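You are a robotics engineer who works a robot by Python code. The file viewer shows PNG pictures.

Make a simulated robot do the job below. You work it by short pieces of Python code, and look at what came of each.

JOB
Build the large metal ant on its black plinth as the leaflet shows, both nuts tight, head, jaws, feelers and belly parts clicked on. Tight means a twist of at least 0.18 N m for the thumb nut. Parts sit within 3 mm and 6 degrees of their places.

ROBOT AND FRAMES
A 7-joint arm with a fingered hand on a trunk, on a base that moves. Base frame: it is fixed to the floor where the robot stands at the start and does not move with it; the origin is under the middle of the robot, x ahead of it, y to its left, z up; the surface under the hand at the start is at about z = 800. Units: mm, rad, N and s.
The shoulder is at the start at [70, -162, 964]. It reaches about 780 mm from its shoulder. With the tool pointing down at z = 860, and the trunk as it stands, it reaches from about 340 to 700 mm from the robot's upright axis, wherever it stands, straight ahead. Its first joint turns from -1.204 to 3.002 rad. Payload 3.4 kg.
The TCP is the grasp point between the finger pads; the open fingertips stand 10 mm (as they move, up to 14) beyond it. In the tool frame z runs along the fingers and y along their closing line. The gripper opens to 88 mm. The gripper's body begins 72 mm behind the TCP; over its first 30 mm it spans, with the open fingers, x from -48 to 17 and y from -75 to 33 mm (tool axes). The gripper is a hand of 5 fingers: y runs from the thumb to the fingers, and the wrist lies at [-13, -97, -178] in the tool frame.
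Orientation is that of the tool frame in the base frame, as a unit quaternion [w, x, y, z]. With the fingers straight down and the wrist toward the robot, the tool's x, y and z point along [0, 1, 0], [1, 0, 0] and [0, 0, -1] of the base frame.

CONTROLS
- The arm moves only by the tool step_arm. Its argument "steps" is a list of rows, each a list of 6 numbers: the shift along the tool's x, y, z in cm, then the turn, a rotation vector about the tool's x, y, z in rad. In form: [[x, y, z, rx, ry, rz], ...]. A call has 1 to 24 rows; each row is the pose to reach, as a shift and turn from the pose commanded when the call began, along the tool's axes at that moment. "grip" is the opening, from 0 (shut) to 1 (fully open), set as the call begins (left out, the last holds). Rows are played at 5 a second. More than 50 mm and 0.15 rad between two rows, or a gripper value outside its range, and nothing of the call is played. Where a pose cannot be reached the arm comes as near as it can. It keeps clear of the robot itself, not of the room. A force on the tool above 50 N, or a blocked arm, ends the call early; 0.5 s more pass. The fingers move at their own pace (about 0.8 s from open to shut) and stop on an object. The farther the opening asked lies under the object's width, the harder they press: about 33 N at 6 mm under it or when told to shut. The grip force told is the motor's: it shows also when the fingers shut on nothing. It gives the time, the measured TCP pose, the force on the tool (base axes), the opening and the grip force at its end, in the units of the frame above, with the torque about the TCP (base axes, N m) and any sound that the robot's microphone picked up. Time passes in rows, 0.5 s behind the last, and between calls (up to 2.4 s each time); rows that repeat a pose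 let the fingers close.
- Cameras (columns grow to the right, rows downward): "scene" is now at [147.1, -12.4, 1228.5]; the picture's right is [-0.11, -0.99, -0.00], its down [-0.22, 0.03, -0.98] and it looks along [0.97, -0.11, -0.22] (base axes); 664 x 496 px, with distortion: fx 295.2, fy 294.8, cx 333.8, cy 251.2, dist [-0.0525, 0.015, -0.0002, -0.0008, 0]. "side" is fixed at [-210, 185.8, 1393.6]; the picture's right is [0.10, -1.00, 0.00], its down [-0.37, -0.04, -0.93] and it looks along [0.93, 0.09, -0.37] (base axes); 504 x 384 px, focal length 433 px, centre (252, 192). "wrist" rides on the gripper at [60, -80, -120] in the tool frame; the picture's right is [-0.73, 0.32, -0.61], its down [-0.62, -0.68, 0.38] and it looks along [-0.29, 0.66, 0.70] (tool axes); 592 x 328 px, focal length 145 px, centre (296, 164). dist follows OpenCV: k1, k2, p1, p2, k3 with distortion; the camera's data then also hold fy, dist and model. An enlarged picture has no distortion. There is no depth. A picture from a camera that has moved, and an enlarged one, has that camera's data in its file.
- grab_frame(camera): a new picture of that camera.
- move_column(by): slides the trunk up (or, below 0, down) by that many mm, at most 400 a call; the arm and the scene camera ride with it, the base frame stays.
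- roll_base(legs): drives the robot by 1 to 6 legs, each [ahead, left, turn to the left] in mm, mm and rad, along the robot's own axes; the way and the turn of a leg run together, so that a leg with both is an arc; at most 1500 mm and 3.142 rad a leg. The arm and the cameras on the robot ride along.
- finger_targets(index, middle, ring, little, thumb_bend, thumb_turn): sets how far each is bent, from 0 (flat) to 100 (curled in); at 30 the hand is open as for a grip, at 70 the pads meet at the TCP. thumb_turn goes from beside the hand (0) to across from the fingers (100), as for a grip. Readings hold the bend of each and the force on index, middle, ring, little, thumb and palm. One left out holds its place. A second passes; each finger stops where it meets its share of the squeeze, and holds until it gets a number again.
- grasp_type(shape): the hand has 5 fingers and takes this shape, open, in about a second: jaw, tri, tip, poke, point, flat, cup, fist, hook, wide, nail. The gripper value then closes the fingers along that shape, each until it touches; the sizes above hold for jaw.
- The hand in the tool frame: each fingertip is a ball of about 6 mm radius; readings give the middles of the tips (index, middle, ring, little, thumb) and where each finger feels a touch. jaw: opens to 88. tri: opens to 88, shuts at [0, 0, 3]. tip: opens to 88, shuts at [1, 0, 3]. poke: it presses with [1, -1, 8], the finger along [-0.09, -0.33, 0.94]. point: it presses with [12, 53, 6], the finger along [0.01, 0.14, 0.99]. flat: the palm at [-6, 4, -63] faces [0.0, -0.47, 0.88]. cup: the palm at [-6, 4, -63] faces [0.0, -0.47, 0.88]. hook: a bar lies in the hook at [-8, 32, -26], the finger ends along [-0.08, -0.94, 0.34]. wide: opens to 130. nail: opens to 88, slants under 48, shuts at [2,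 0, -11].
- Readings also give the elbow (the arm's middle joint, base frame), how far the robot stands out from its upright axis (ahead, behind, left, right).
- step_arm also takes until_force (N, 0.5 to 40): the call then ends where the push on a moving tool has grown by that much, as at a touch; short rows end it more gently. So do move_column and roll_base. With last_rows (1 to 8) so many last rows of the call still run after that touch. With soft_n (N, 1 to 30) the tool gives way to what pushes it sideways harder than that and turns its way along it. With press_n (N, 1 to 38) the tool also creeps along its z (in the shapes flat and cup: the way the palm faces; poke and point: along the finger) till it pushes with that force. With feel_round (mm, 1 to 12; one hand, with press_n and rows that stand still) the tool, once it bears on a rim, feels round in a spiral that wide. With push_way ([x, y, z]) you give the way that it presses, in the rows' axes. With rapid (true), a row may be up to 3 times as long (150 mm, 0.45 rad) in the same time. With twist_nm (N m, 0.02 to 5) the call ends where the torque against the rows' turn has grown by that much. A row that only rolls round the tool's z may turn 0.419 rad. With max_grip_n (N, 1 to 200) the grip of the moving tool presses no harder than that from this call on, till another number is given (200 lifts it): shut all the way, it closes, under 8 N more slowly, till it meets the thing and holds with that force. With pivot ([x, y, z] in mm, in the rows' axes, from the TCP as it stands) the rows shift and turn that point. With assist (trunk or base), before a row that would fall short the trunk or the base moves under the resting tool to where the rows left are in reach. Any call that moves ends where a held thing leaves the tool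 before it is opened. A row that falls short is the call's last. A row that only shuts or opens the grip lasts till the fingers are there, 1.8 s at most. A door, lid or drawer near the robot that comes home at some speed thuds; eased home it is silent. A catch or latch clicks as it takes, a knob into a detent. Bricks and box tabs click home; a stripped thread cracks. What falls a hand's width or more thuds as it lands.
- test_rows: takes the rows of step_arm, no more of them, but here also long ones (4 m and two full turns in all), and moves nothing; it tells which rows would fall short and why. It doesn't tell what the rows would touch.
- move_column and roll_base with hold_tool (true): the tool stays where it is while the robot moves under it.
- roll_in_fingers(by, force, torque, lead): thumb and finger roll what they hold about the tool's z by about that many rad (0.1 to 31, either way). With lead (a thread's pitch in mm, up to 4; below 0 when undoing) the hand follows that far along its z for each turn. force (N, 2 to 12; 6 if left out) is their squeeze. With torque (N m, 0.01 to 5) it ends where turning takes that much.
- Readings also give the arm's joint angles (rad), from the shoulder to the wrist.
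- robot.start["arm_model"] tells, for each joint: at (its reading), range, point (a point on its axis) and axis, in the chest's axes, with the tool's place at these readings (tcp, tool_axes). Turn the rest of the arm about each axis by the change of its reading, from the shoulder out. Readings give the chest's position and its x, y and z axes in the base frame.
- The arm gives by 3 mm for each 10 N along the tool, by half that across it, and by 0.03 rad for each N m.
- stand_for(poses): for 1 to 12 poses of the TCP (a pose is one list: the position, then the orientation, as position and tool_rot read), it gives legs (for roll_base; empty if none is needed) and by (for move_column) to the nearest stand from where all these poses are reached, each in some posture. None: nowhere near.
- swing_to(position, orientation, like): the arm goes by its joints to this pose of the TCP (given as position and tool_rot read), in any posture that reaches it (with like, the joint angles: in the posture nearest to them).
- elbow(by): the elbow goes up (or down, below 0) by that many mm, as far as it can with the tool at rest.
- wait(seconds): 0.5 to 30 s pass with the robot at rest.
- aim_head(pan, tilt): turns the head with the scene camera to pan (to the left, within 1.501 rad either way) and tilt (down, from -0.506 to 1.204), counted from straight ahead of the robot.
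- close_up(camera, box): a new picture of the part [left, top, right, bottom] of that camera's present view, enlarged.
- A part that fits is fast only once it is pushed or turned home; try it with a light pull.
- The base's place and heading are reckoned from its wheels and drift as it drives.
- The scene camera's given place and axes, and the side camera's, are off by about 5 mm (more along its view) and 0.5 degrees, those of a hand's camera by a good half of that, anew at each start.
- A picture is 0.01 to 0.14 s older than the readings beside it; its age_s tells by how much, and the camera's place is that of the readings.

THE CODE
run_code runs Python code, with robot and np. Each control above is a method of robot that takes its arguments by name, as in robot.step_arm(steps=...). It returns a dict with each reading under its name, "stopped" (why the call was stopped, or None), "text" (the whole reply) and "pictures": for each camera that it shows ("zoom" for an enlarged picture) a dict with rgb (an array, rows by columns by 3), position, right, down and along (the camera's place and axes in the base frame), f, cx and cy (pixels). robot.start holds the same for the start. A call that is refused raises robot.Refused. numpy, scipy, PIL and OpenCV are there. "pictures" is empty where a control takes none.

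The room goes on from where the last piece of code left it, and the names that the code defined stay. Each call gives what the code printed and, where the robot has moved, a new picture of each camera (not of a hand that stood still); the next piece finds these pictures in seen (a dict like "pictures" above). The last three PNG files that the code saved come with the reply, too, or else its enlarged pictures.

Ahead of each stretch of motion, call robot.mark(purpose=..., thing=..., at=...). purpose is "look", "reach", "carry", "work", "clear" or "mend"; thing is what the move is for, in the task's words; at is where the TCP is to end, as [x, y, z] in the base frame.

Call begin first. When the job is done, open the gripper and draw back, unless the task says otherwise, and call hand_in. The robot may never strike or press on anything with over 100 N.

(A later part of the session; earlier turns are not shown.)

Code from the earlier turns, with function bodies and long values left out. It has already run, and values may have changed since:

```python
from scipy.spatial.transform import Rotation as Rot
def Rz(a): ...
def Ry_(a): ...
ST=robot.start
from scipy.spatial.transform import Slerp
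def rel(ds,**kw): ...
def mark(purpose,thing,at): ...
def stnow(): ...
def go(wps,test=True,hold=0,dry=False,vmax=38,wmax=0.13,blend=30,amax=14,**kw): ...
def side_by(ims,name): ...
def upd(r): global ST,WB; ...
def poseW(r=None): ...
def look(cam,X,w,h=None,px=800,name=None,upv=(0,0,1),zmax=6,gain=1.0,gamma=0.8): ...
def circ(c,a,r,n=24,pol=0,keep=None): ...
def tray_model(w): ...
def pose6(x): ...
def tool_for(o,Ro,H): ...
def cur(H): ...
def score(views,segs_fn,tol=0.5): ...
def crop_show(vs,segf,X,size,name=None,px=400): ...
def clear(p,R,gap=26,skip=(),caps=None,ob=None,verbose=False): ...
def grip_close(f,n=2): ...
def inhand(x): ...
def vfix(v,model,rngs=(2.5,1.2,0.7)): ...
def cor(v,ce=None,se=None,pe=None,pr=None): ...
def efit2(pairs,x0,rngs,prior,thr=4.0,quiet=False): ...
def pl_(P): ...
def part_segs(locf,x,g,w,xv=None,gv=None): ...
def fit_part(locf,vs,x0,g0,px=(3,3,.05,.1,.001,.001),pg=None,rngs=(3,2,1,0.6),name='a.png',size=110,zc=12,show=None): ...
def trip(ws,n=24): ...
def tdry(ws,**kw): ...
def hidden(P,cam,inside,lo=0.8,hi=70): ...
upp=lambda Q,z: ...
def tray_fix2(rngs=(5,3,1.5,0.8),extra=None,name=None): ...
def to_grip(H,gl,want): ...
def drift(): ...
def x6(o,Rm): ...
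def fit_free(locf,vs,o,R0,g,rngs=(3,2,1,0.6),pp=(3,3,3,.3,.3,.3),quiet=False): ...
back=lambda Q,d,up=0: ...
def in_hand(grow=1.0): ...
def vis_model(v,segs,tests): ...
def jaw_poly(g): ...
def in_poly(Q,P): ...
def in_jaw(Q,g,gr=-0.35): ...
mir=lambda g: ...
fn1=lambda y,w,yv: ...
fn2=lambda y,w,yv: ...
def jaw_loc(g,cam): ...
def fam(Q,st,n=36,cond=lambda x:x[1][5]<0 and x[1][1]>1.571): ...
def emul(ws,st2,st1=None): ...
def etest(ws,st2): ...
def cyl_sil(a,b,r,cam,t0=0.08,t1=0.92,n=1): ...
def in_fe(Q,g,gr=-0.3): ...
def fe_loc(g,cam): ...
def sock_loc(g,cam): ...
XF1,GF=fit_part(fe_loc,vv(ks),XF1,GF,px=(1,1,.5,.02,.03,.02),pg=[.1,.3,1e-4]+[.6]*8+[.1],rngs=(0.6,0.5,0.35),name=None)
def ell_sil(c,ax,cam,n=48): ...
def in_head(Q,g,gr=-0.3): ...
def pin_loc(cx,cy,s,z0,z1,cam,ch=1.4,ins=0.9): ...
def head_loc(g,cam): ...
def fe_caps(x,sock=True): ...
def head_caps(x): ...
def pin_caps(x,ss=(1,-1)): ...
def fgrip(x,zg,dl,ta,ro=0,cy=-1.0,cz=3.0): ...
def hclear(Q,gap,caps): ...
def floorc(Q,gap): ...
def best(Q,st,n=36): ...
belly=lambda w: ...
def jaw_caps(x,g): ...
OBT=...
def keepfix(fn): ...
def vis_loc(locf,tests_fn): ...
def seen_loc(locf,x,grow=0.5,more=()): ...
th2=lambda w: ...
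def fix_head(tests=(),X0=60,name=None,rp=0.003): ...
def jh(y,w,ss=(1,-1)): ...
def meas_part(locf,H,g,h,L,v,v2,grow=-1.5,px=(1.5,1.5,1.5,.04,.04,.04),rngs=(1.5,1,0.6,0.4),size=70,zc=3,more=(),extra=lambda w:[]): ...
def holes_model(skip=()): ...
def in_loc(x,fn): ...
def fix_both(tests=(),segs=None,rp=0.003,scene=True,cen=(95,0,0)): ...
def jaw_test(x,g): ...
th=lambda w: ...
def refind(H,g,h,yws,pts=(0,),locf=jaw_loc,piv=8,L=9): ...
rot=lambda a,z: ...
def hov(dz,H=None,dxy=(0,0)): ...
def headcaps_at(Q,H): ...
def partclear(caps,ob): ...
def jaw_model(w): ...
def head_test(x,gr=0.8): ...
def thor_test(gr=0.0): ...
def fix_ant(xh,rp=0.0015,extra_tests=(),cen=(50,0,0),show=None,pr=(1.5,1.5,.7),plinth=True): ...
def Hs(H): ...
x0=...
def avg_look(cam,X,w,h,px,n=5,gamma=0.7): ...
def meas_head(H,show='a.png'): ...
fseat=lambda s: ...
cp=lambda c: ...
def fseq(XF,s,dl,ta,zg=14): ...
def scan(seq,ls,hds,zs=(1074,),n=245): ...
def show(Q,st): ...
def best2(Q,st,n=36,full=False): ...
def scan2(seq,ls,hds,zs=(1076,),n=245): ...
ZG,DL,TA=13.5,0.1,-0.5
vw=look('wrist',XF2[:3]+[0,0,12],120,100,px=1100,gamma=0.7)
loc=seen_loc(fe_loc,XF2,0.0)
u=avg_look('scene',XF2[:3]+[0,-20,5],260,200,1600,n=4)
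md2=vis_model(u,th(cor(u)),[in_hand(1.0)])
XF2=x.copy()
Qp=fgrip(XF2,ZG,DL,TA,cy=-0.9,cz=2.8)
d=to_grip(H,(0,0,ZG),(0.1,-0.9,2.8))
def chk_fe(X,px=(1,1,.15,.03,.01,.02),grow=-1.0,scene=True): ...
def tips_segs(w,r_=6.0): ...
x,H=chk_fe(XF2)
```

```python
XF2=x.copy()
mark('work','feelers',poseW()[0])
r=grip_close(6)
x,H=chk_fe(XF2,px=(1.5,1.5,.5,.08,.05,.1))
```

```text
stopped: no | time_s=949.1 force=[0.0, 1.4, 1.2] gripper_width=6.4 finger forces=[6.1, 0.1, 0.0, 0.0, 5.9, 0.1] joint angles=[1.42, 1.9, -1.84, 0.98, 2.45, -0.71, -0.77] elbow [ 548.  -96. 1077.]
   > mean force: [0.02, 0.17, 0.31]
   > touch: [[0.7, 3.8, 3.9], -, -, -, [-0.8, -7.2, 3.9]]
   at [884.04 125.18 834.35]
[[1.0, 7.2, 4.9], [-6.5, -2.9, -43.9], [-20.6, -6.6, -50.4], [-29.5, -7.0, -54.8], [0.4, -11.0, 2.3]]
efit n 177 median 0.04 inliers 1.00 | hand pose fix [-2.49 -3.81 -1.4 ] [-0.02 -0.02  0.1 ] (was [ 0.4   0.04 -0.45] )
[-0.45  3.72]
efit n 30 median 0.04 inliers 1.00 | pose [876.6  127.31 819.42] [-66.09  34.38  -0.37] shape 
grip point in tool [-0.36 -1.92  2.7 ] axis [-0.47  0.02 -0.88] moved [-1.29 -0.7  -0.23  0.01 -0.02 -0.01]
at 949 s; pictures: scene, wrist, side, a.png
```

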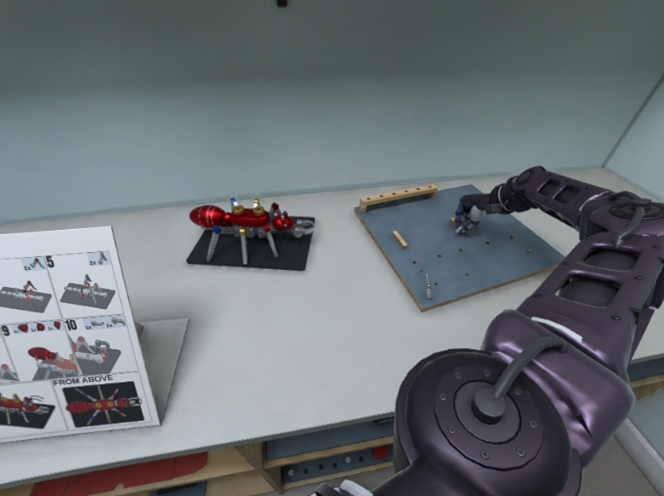

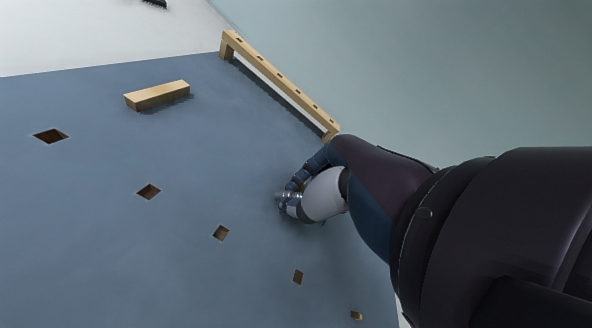

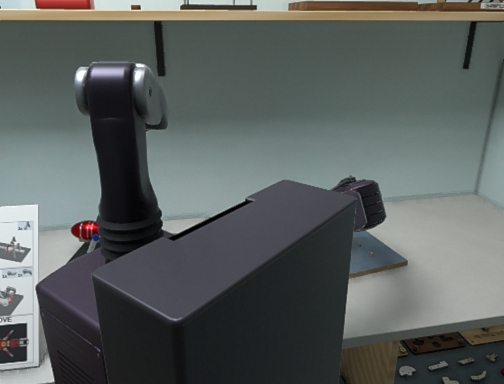

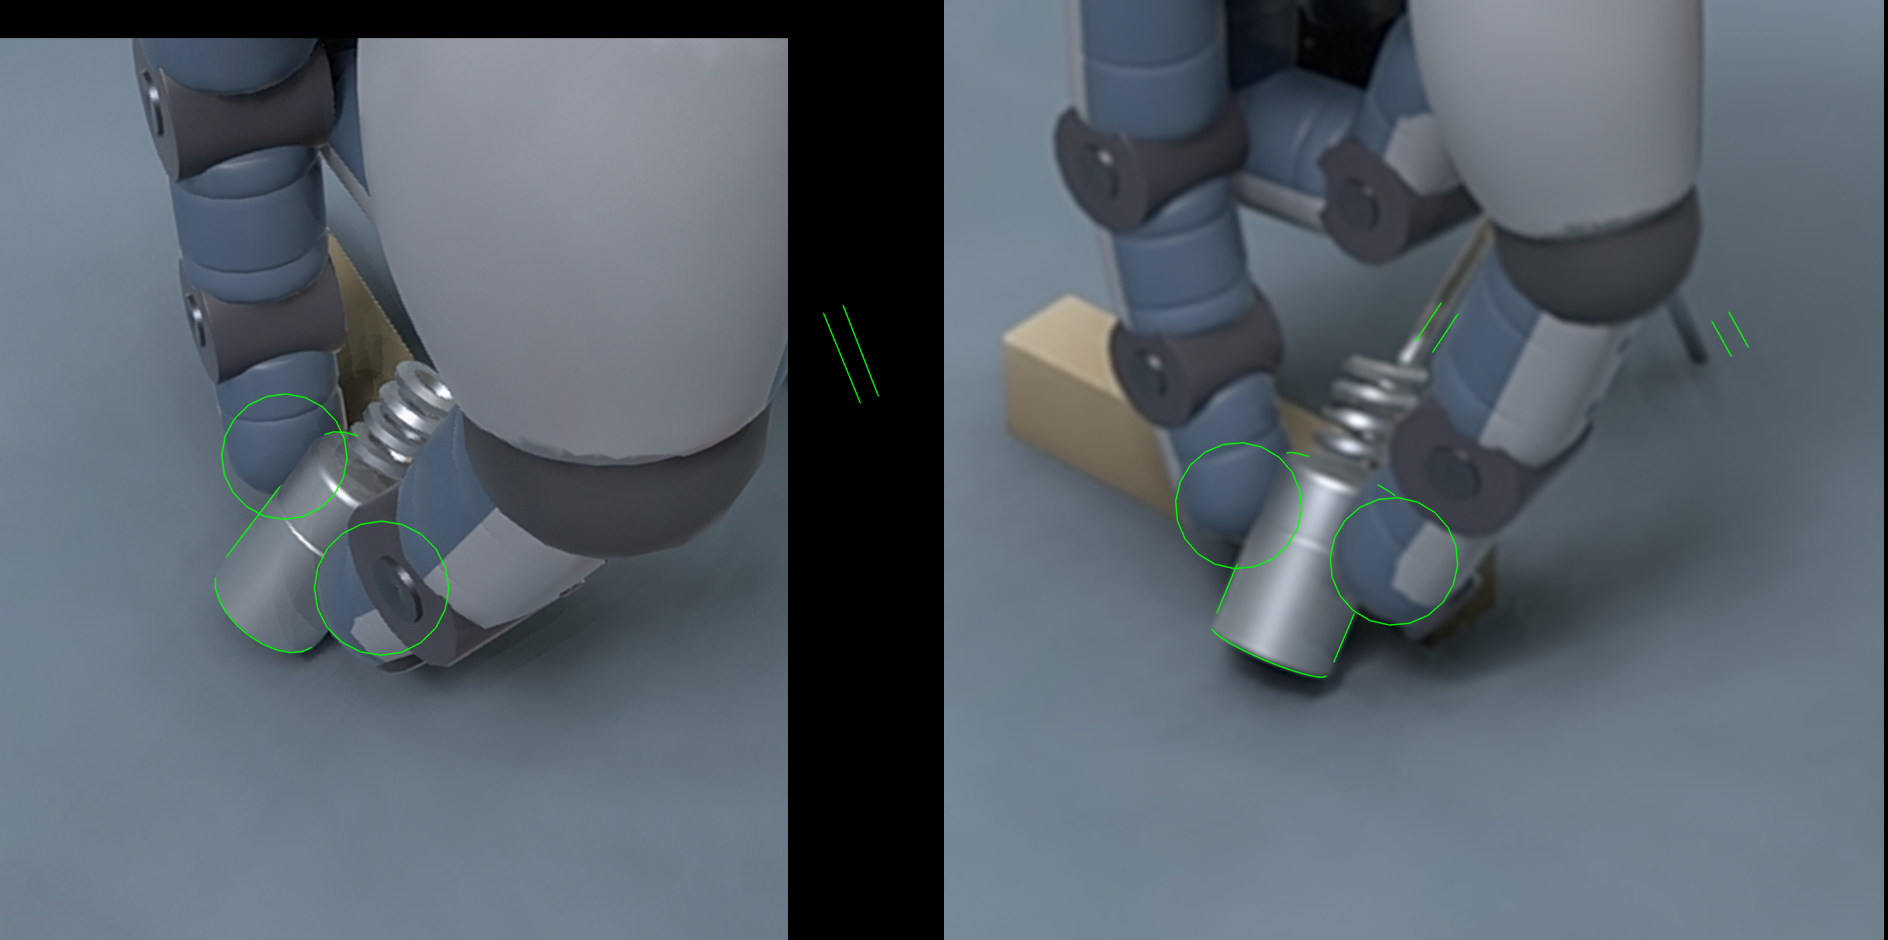

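```python
loc=seen_loc(fe_loc,x,-1.0)
vw=look('wrist',x[:3]+[0,0,10],90,90,px=1100,gamma=0.7)
u=avg_look('scene',x[:3]+[0,-20,5],260,200,1600,n=4);print(vfix(u,vis_model(u,th(cor(u)),[in_hand(1.0)]),rngs=(6,4,2,1,0.6)))
o_,R_=pose6(x);res=[]
for yw in (0,3,6):
    y,sc=fit_free(loc,[vw,u],o_,R_@Rz(np.radians(yw)),GF,rngs=(1.5,1,0.6,0.4),pp=(1,1,1,.05,.05,.1),quiet=True);res.append((sc,y));print(yw,sc,np.round(y[:3],2),np.round(np.degrees(Rot.from_matrix(R_.T@pose6(y)[1]).as_rotvec()),1))
y=max(res,key=lambda t:t[0])[1];HF=inhand(y)
crop_show([vw,u],lambda w:part_segs(loc,y,GF,w),y[:3]+pose6(y)[1]@[12,0,20],90,'a.png',px=940)
def fover(s,dz,H,dxy=(0,0)): o,R=pose6(fseat(s));return tool_for(o+R@[dxy[0],dxy[1],dz],R,H)
for st in [(245,225,1.32,1076),(245,240,1.28,1076),(245,258,1.25,1076),(245,258,1.35,1076),(245,210,1.38,1076)]:
    seq=[fover(1,z,HF) for z in (55,20,0,-4)]
    print(st,[best2(Q,st) for Q in seq],np.round(emul(seq[:1],st)[0][0]),trip([upp(poseW(),50)]+emul(seq,st)))
```

```text
[-0.44  3.69]
0 70 [876.53 127.23 819.53] [ 0.1 -0.4  3.8]
3 70 [876.53 127.24 819.54] [ 0.2 -0.4  4.6]
6 67 [876.55 127.28 819.54] [ 0.2 -0.1  5.7]
(245, 225, 1.32, 1076) [0.21, 0.23, 0.24, 0.25] [863. 372. 949.] every row is in reach
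(245, 240, 1.28, 1076) [0.2, 0.22, 0.24, 0.24] [861. 385. 949.] every row is in reach
(245, 258, 1.25, 1076) [0.2, 0.22, 0.24, 0.24] [860. 388. 949.] every row is in reach
(245, 258, 1.35, 1076) [0.24, 0.27, 0.29, 0.29] [863. 318. 949.] every row is in reach
(245, 210, 1.38, 1076) [0.22, 0.25, 0.26, 0.26] [866. 345. 949.] every row is in reach
at 949 s; pictures: scene, wrist, side, a.png
```

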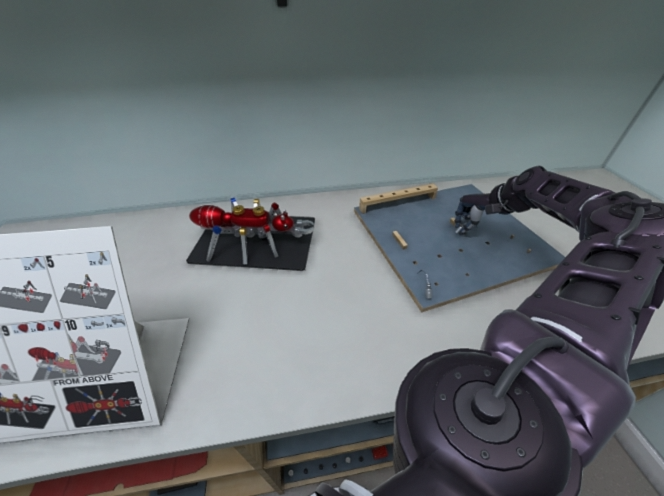

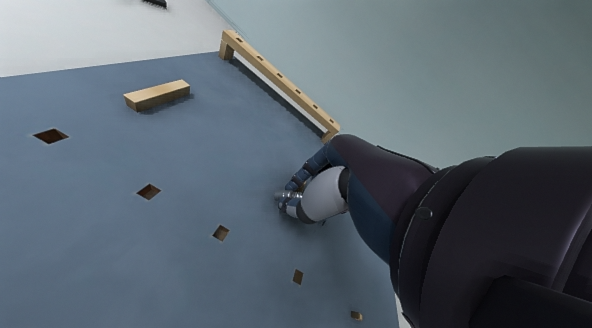

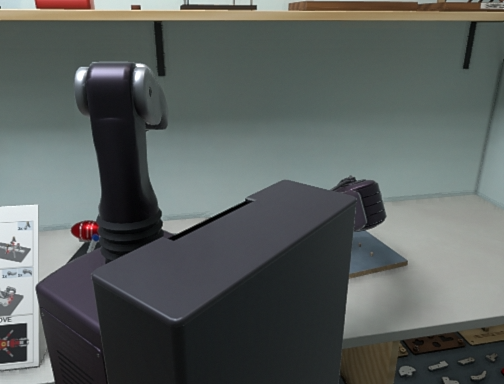

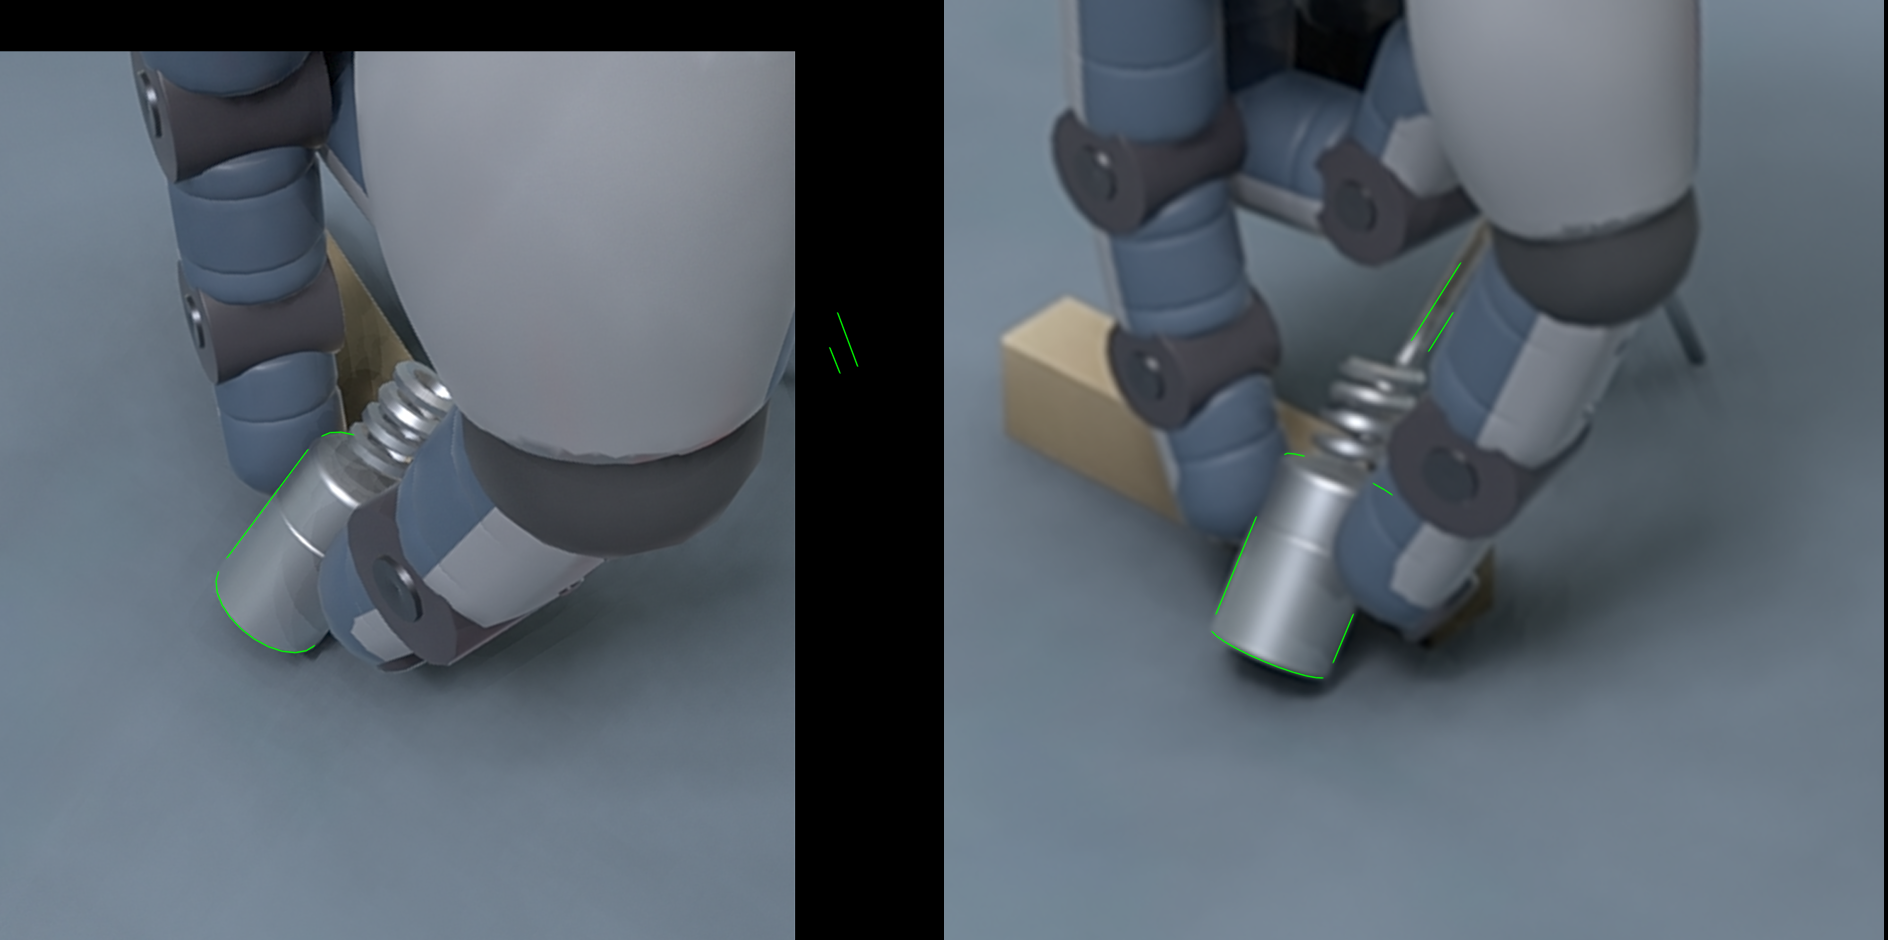

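```python
stA=(stnow()[0],stnow()[1],1.30,stnow()[3])
Qe=emul([fover(1,52,HF,dxy=(6,-4))],stA)[0];d=drift();Qe=(Qe[0]+d,Qe[1])
p,R=poseW()
ws=[(p+[0,0,42],R),(p*0.6+Qe[0]*0.4+[0,0,40],Slerp([0,1],Rot.from_matrix([R,Qe[1]]))(0.35).as_matrix()),Qe]
print(tdry(ws,blend=26,vmax=32,wmax=0.11))
mark('carry','feelers',fover(1,0,HF)[0])
r=go(ws,blend=26,vmax=32,wmax=0.11,amax=10)
print(ST['fingertips'])
assert not r['stopped'] and ST['finger forces'][0]>3
x0=cur(HF)
vw=look('wrist',x0[:3]+[0,0,10],90,90,px=900,gamma=0.7);u=avg_look('scene',x0[:3]+pose6(x0)[1]@[20,0,25],130,110,1100,n=3)
crop_show([vw,u],lambda w:part_segs(fe_loc,x0,GF,w),x0[:3]+pose6(x0)[1]@[15,0,22],100,'a.png',px=940)
```

```text
(12, 'every row is in reach')
stopped: no | time_s=952.9 force=[-0.3, -0.1, -0.3] gripper_width=6.3 finger forces=[2.7, 0.0, 0.0, 0.1, 3.1, 0.1] joint angles=[-0.56, 2.27, -0.06, 1.46, 1.5, -1.25, 1.3] elbow [ 655.   85. 1229.]
   > touch: [[0.5, 3.6, 3.9], -, -, -, [-0.6, -6.7, 3.9]]
   at [855.9  345.81 950.57] off [1.94 2.1  1.6 ] deg [ 0.14  0.26 -0.18]
[[1.0, 7.2, 4.9], [-6.7, -3.2, -46.1], [-20.1, -4.5, -51.7], [-31.6, -5.6, -56.6], [2.2, -11.8, 2.1]]
Traceback (most recent call last):
  File "code418", line 9, in <module>
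    assert not r['stopped'] and ST['finger forces'][0]>3
           ^^^^^^^^^^^^^^^^^^^^^^^^^^^^^^^^^^^^^^^^^^^^^
AssertionError
at 953 s; pictures: scene, wrist, side
```

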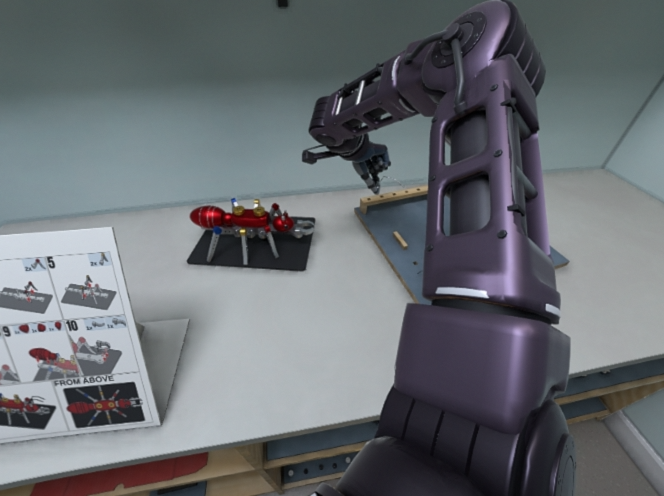

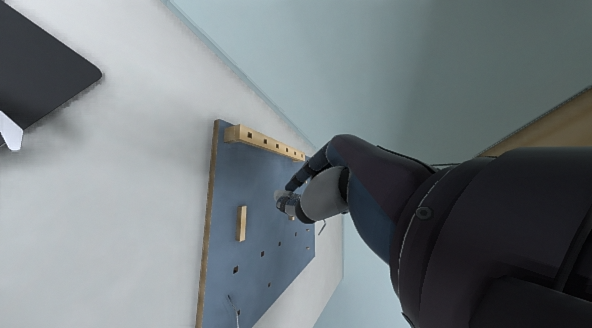

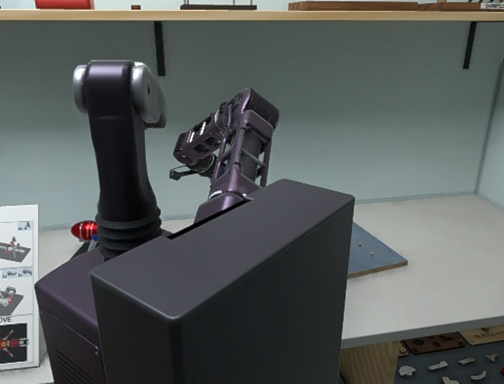

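```python
x0=cur(HF)
vw=look('wrist',x0[:3]+pose6(x0)[1]@[15,0,20],130,130,px=1300,gamma=0.7);u=avg_look('scene',x0[:3]+pose6(x0)[1]@[20,0,25],130,110,1100,n=3)
crop_show([vw,u],lambda w:part_segs(fe_loc,x0,GF,w),x0[:3]+pose6(x0)[1]@[18,0,22],110,'a.png',px=940)
r=robot.wait(seconds=0.5);print(r['finger forces'],r['fingertips'],r['text'])
```

```text
[2.7, 0.0, 0.0, 0.0, 2.9, 0.0] [[1.0, 7.2, 4.9], [-7.0, -3.2, -45.7], [-21.5, -5.1, -50.7], [-29.2, -5.6, -56.1], [1.3, -12.0, 3.2]] time_s: 953.4
position: [868.0, 319.9, 950.2]
tool_rot: [0.149, 0.771, 0.592, -0.183]
force: [-0.4, -1.9, -0.1]
mean force: [-0.28, 0.23, 0.14]
ft_torque: [-0.01, 0.01, 0.01]
gripper_width: 6.0
finger_force: 3.2
shape: tip
bend: [67.0, 97.0, 99.0, 100.0, 65.0, 100.0]
finger forces: [2.7, 0.0, 0.0, 0.0, 2.9, 0.0]
fingertips: [[1.0, 7.2, 4.9], [-7.0, -3.2, -45.7], [-21.5, -5.1, -50.7], [-29.2, -5.6, -56.1], [1.3, -12.0, 3.2]]
touch: [[-0.3, 3.6, 4.2], -, -, -, [0.1, -6.5, 4.6]]
joint angles: [-0.557, 2.269, -0.063, 1.457, 1.499, -1.246, 1.302]
elbow: [612.2, 253.2, 1229.1]
trunk travel left (down, up): [-562.0, 378.0]
robot x, y, heading: [172.0, 314.6, 0.979]
stands out: [494.0, 261.0, 261.0, 603.0]
chest position: [173.8, 310.8, 1076.2]
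chest axes: [[0.5581, 0.8298, -0.0005], [-0.8298, 0.5581, 0.0025], [0.0023, -0.001, 1.0]]
head pan, tilt: [-0.887, 0.754]
at 953 s; pictures: scene, wrist, side, a.png
```

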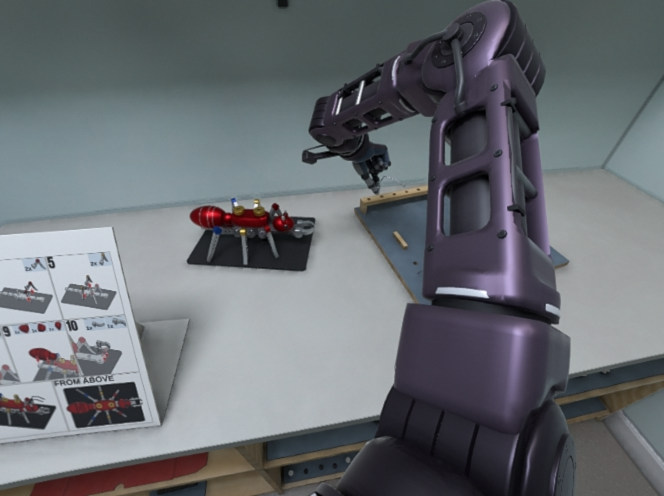

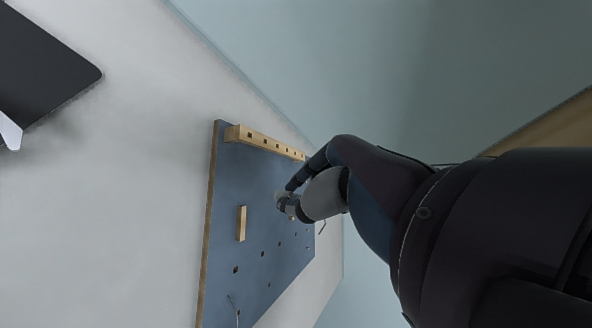

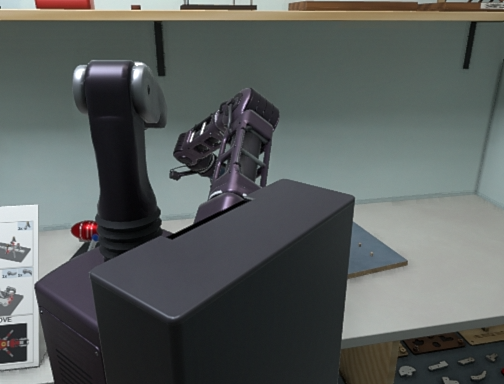

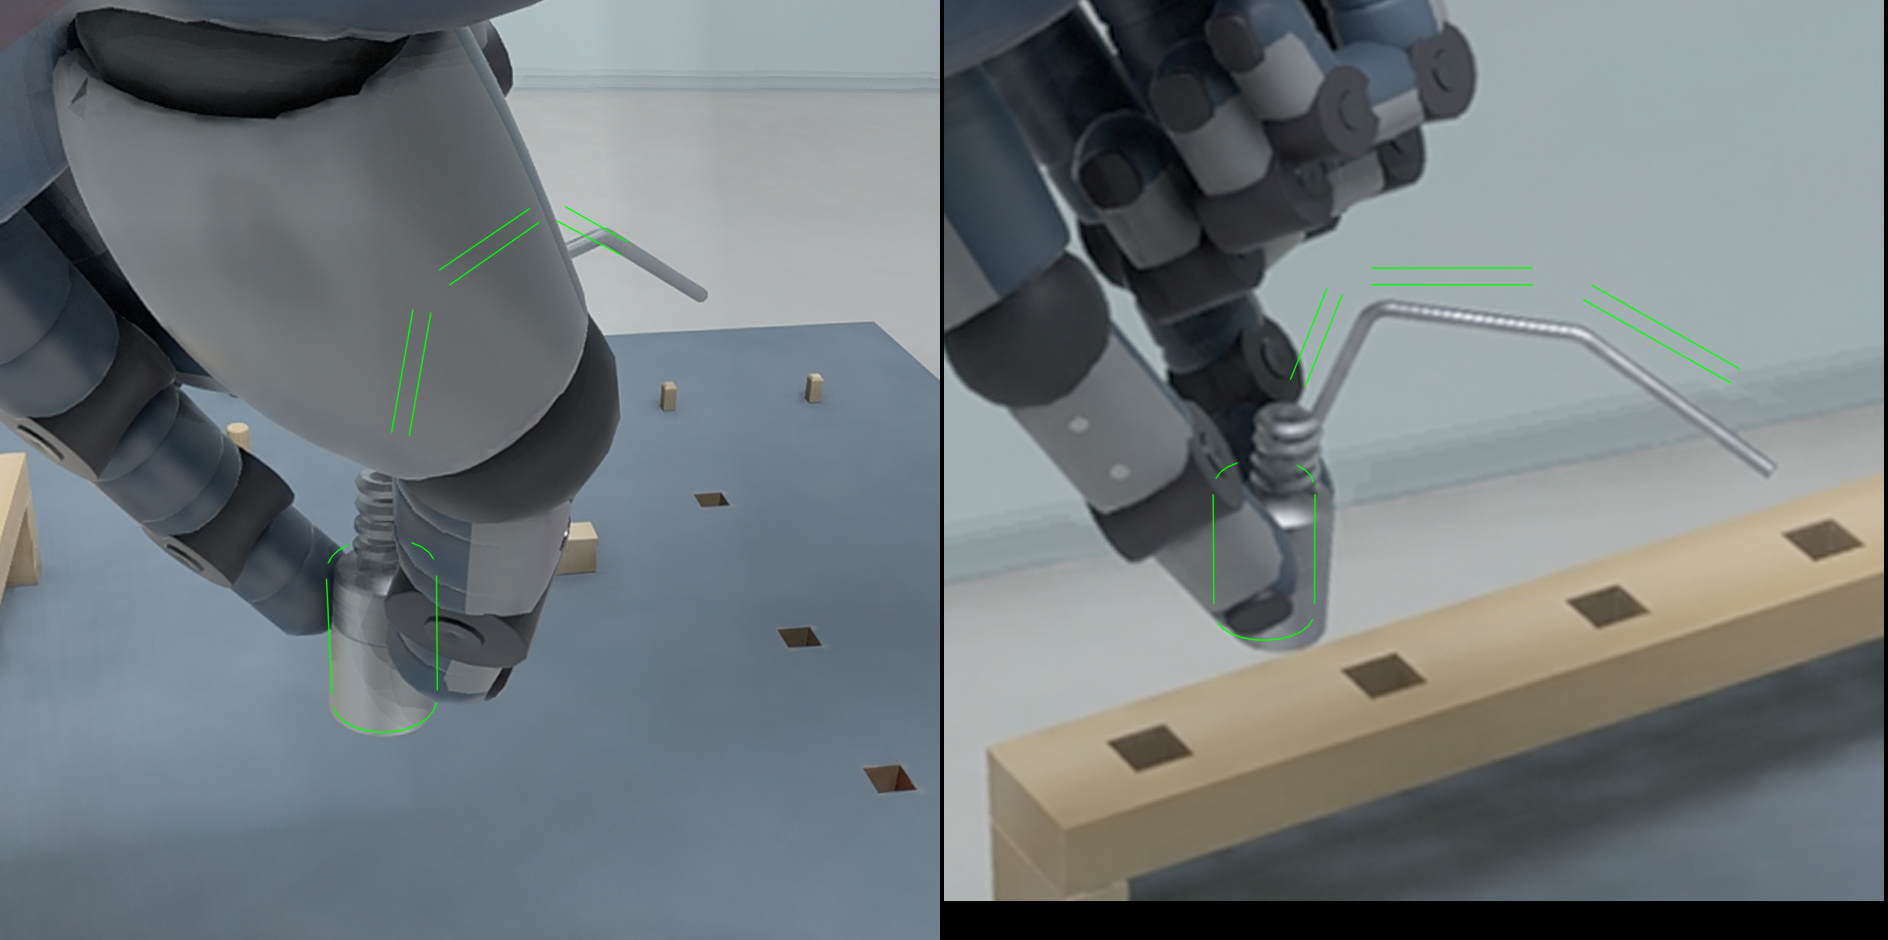

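```python
upd(r)
def fe_free(vs,x0,yws=(0,),pts=(0,),pp=(1.5,1.5,1.5,.08,.08,.15),rngs=(2,1.2,0.7,0.4),grow=-1.0,more=(),verbose=True):
    o_,R_=pose6(x0);res=[]
    for yw in yws:
        for pt in pts:
            Rn=R_@Rz(np.radians(yw))@Ry_(np.radians(pt));on=o_+R_@[0,0,ZG]-Rn@[0,0,ZG];loc=seen_loc(fe_loc,x6(on,Rn),grow,more)
            y,sc=fit_free(loc,vs,on,Rn,GF,rngs=rngs,pp=pp,quiet=True);res.append((sc,y));H=inhand(y)
            if verbose: print(yw,pt,sc,'grip pt',np.round(H[0]+H[1]@[0,0,ZG],2),'turn',np.round(np.degrees(Rot.from_matrix(R_.T@pose6(y)[1]).as_rotvec()),1))
    y=max(res,key=lambda t:t[0])[1];return y,seen_loc(fe_loc,y,grow,more)
x0=cur(HF)
vw=look('wrist',x0[:3]+pose6(x0)[1]@[20,0,22],110,110,px=1300,gamma=0.7)
y,loc=fe_free([vw],x0,yws=(-6,-9,-12),pts=(2,5),grow=-2.5)
crop_show([vw,u],lambda w:part_segs(loc,y,GF,w),x0[:3]+pose6(x0)[1]@[18,0,22],100,'a.png',px=940)
```

```text
-6 2 52 grip pt [-0.46 -2.32  3.46] turn [ 2.8  2.7 -5.6]
-6 5 29 grip pt [-0.46 -2.38  3.31] turn [ 2.3  3.5 -3.8]
-9 2 53 grip pt [-0.52 -2.24  3.58] turn [ 2.7  2.8 -6.3]
-9 5 60 grip pt [-0.85 -1.84  4.18] turn [  1.3   4.5 -11.9]
-12 2 41 grip pt [-0.6  -2.15  3.71] turn [ 2.3  3.3 -7.7]
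-12 5 57 grip pt [-0.59 -2.18  3.62] turn [ 2.   3.6 -8.3]
at 953 s; pictures: a.png
```

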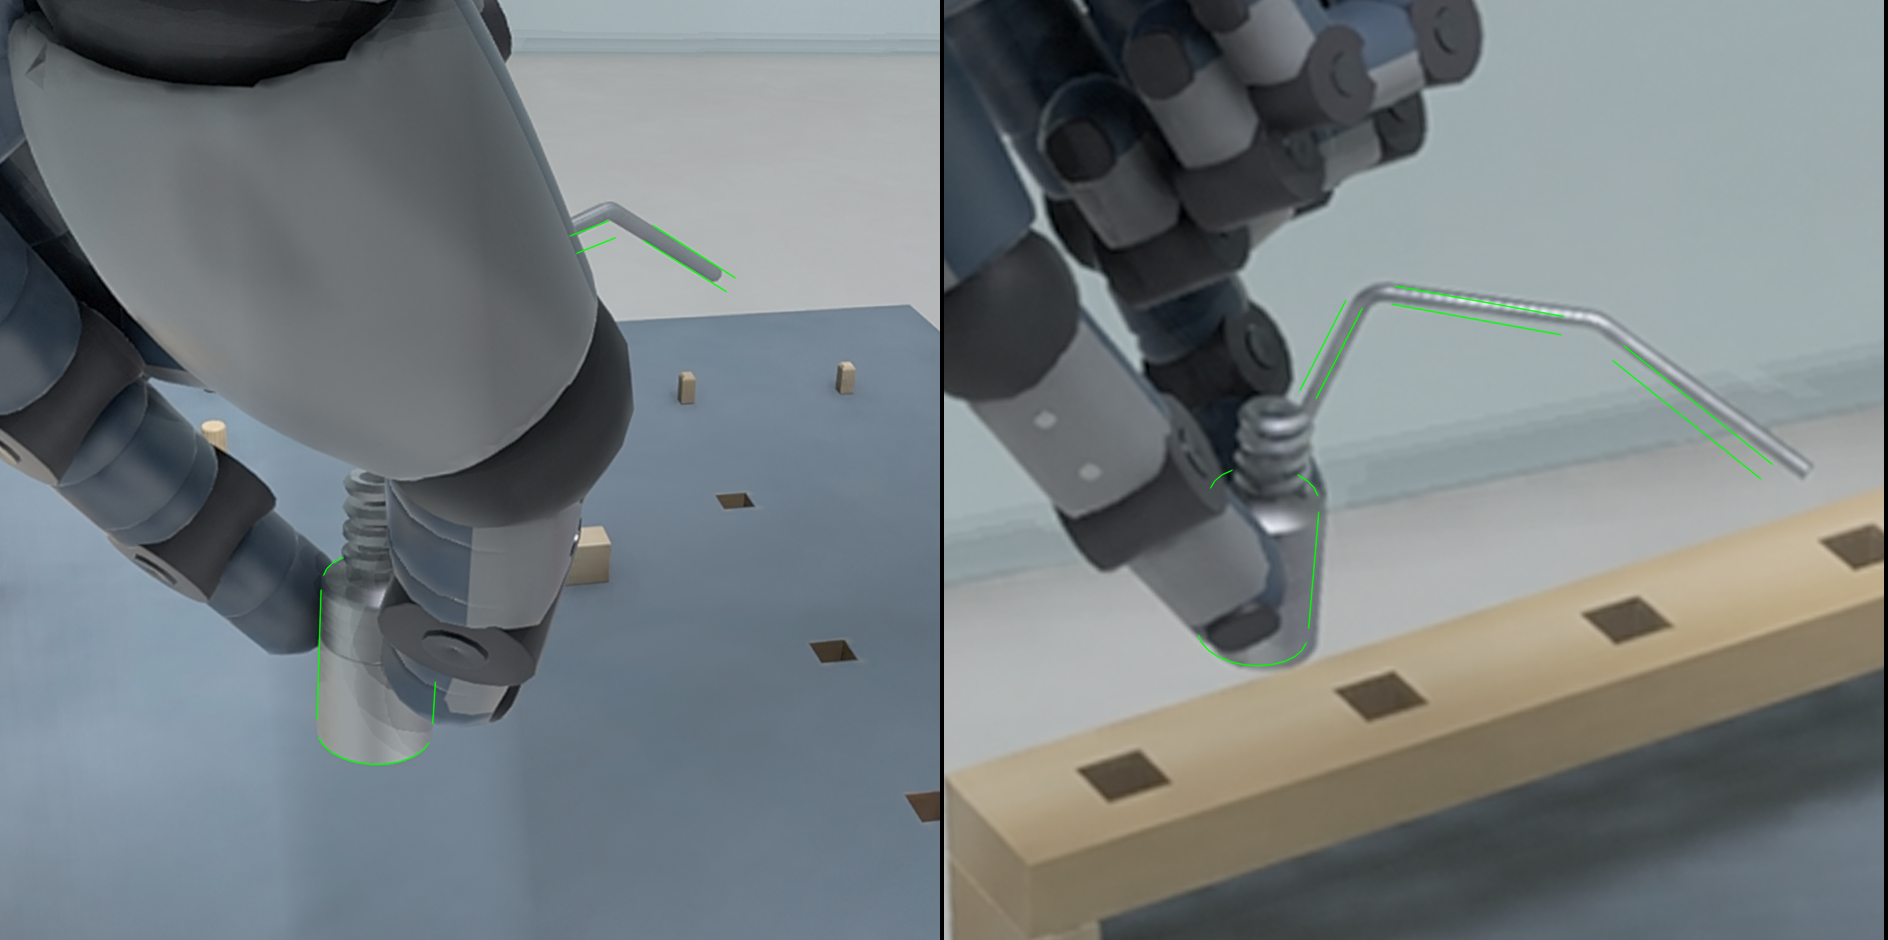

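```python
c=crop_show([vw],lambda w:[],pose6(y)[0]+pose6(y)[1]@[46,0,44],30,px=900);c2=crop_show([u],lambda w:[],pose6(y)[0]+pose6(y)[1]@[46,0,44],36,px=900);side_by([c,c2],'a.png')
```

```text
at 953 s; pictures: a.png
```

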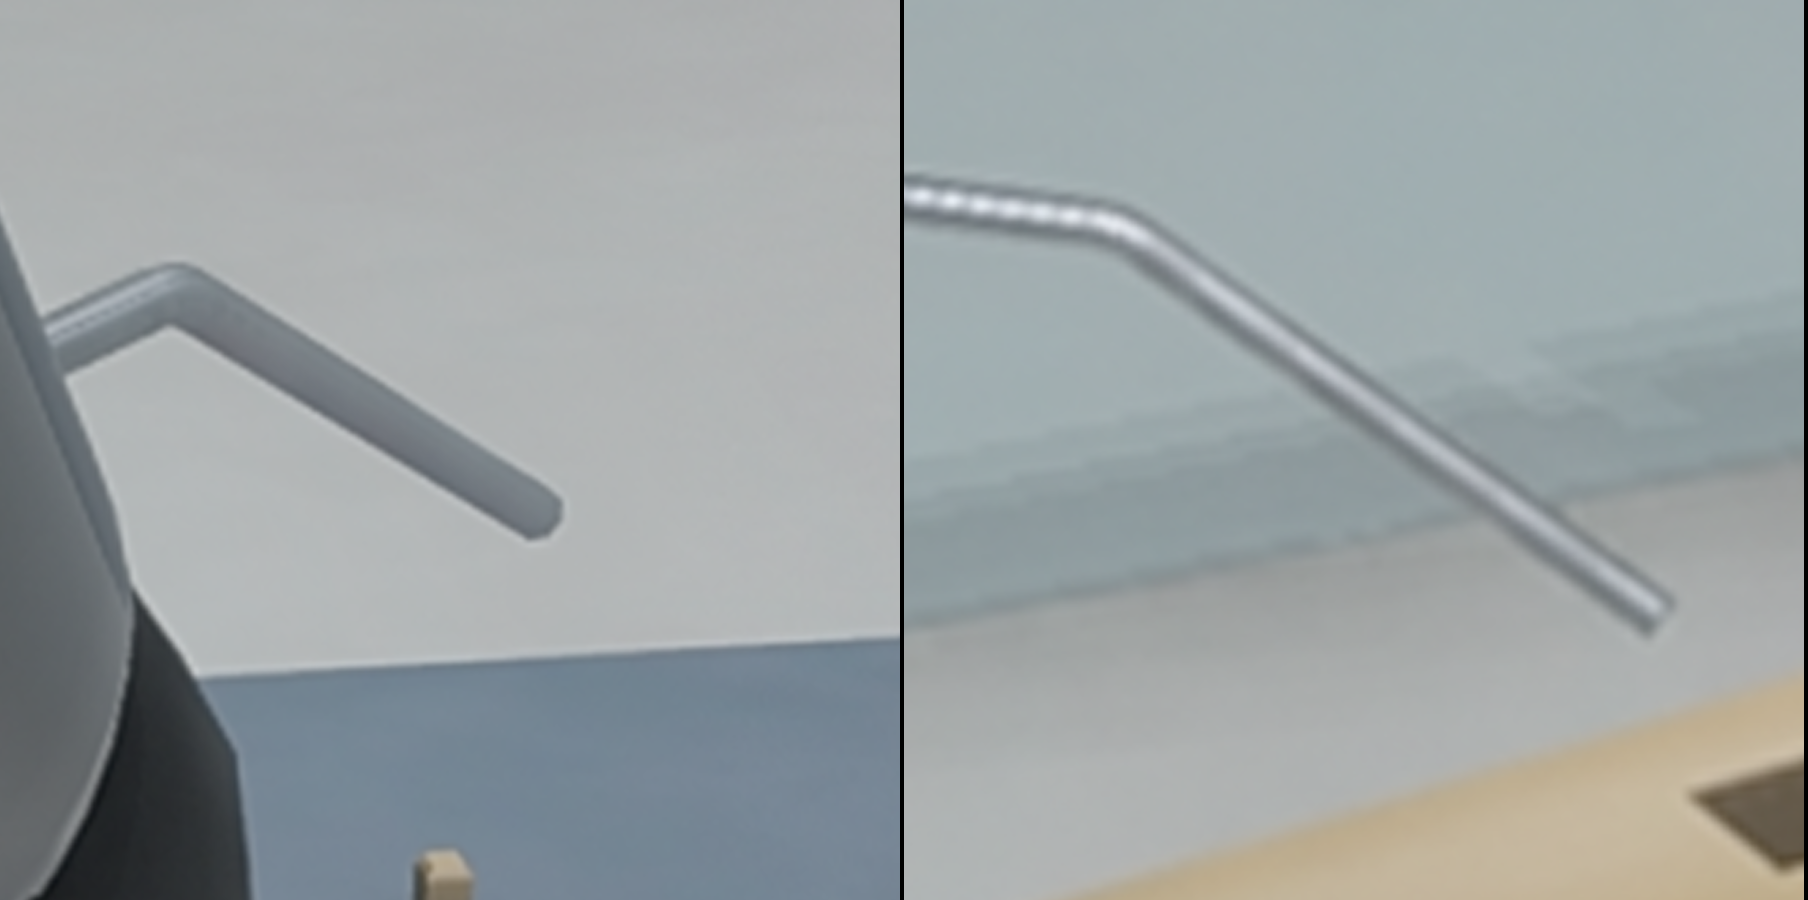

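```python
def fe_loc(g,cam):
    r,L,zs,x0,z0,x1,z1,x2,z2,x3,z3,rw=g[:12];out=cyl_sil([0,0,0],[0,0,L],r,cam,0.04,0.94,n=5);mk=[True]*10
    tt=np.linspace(0,2*np.pi,25);C=np.column_stack([np.cos(tt),np.sin(tt),0*tt]);N=(C[:-1]+C[1:])/2;f=(N@cam-r)/np.linalg.norm(cam-[0,0,L/2])
    P=C*(r-0.1);out+=pl_(P);mk+=list((f>0.15)|(cam[2]<-5))
    P=C*(r-0.2)+[0,0,L];out+=pl_(P);mk+=list(f<-0.1)
    W=np.array([[x0,0,z0],[x1,0,z1],[x2,0,z2],[x3,0,z3]])
    for i in range(3): out+=cyl_sil(W[i],W[i+1],rw,cam,0.1 if i==0 else 0.06,0.94,6);mk+=[True]*12
    t=(W[3]-W[2])/np.linalg.norm(W[3]-W[2]);v=(cam-W[3])/np.linalg.norm(cam-W[3]);w=np.cross(t,v);w/=np.linalg.norm(w);e=np.cross(w,t);e*=np.sign(-(v@t)*(e@v) or 1)
    P=[W[3]+rw*(np.cos(a)*e+np.sin(a)*w) for a in (-1.1,0,1.1)];out+=[(P[0],P[1]),(P[1],P[2])];mk+=[True]*2
    out=np.array(out,float);return out,np.array(mk,bool)&~hidden(out.mean(1),cam,lambda Q:in_fe(Q,g),lo=1.0,hi=70)
def fe_fit(vs,o,R0,loc,pp,rngs,soff=0.0,g=None,pg=None):
    g=GF if g is None else g
    mk=lambda y:x6(y[:3],R0@Rot.from_rotvec(y[3:6]).as_matrix())
    def fn(y,w,yv):
        gg=g+y[8:] if pg is not None else g
        sg=part_segs(loc,mk(y),gg,w,mk(yv),g)
        if w['cam']!='wrist': d=w['right']*y[6]+w['down']*y[7];sg=[(a+d,b+d,p) for a,b,p in sg]
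        return sg
    n=len(g) if pg is not None else 0
    y=efit2([(v,fn) for v in vs],np.concatenate([o,np.zeros(5+n)]),rngs,list(pp)+[max(soff,1e-3)]*2+(list(pg) if n else []),quiet=True)
    return mk(y),y,score(vs,lambda w:fn(y,w,y),0.2),(lambda w:fn(y,w,y))
def fe_free(vs,x0,yws=(0,),pts=(0,),pp=(1.5,1.5,1.5,.08,.08,.15),rngs=(1.5,1,0.6,0.35),grow=-2.5,more=(),verbose=True,soff=2.0):
    o_,R_=pose6(x0);res=[]
    for yw in yws:
        for pt in pts:
            Rn=R_@Rz(np.radians(yw))@Ry_(np.radians(pt));on=o_+R_@[0,0,ZG]-Rn@[0,0,ZG];loc=seen_loc(fe_loc,x6(on,Rn),grow,more)
            y,yy,sc,sf=fe_fit(vs,on,Rn,loc,pp,rngs,soff);res.append((sc,y,sf));H=inhand(y)
            if verbose: print(yw,pt,sc,'grip pt',np.round(H[0]+H[1]@[0,0,ZG],2),'turn',np.round(np.degrees(Rot.from_matrix(R_.T@pose6(y)[1]).as_rotvec()),1),'soff',np.round(yy[6:8],2))
    b=max(res,key=lambda t:t[0]);return b[1],b[2]
y,sf=fe_free([vw,u],x0,yws=(-6,-8,-10),pts=(3,4.5))
y,sf=fe_free([vw,u],y)
crop_show([vw,u],sf,x0[:3]+pose6(x0)[1]@[24,0,25],85,'a.png',px=940)
```

```text
-6 3 92 grip pt [-0.56 -2.04  4.06] turn [ 4.7  1.9 -4.6] soff [0.02 0.19]
-6 4.5 85 grip pt [-0.38 -2.4   3.4 ] turn [ 4.3  2.3 -4.1] soff [0.27 0.54]
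-8 3 89 grip pt [-0.47 -2.3   3.56] turn [ 3.8  2.9 -5.8] soff [ 0.36 -0.46]
-8 4.5 99 grip pt [-0.5  -2.23  3.63] turn [ 3.4  2.7 -5.8] soff [ 0.31 -0.35]
-10 3 83 grip pt [-0.52 -2.28  3.53] turn [ 2.6  3.3 -7.2] soff [ 0.27 -0.66]
-10 4.5 105 grip pt [-0.51 -2.31  3.37] turn [ 1.4  3.5 -7.7] soff [ 0.28 -0.57]
0 0 101 grip pt [-0.86 -1.46  5.03] turn [ 2.9 -2.1  2.1] soff [-0.09  0.08]
at 953 s; pictures: a.png
```

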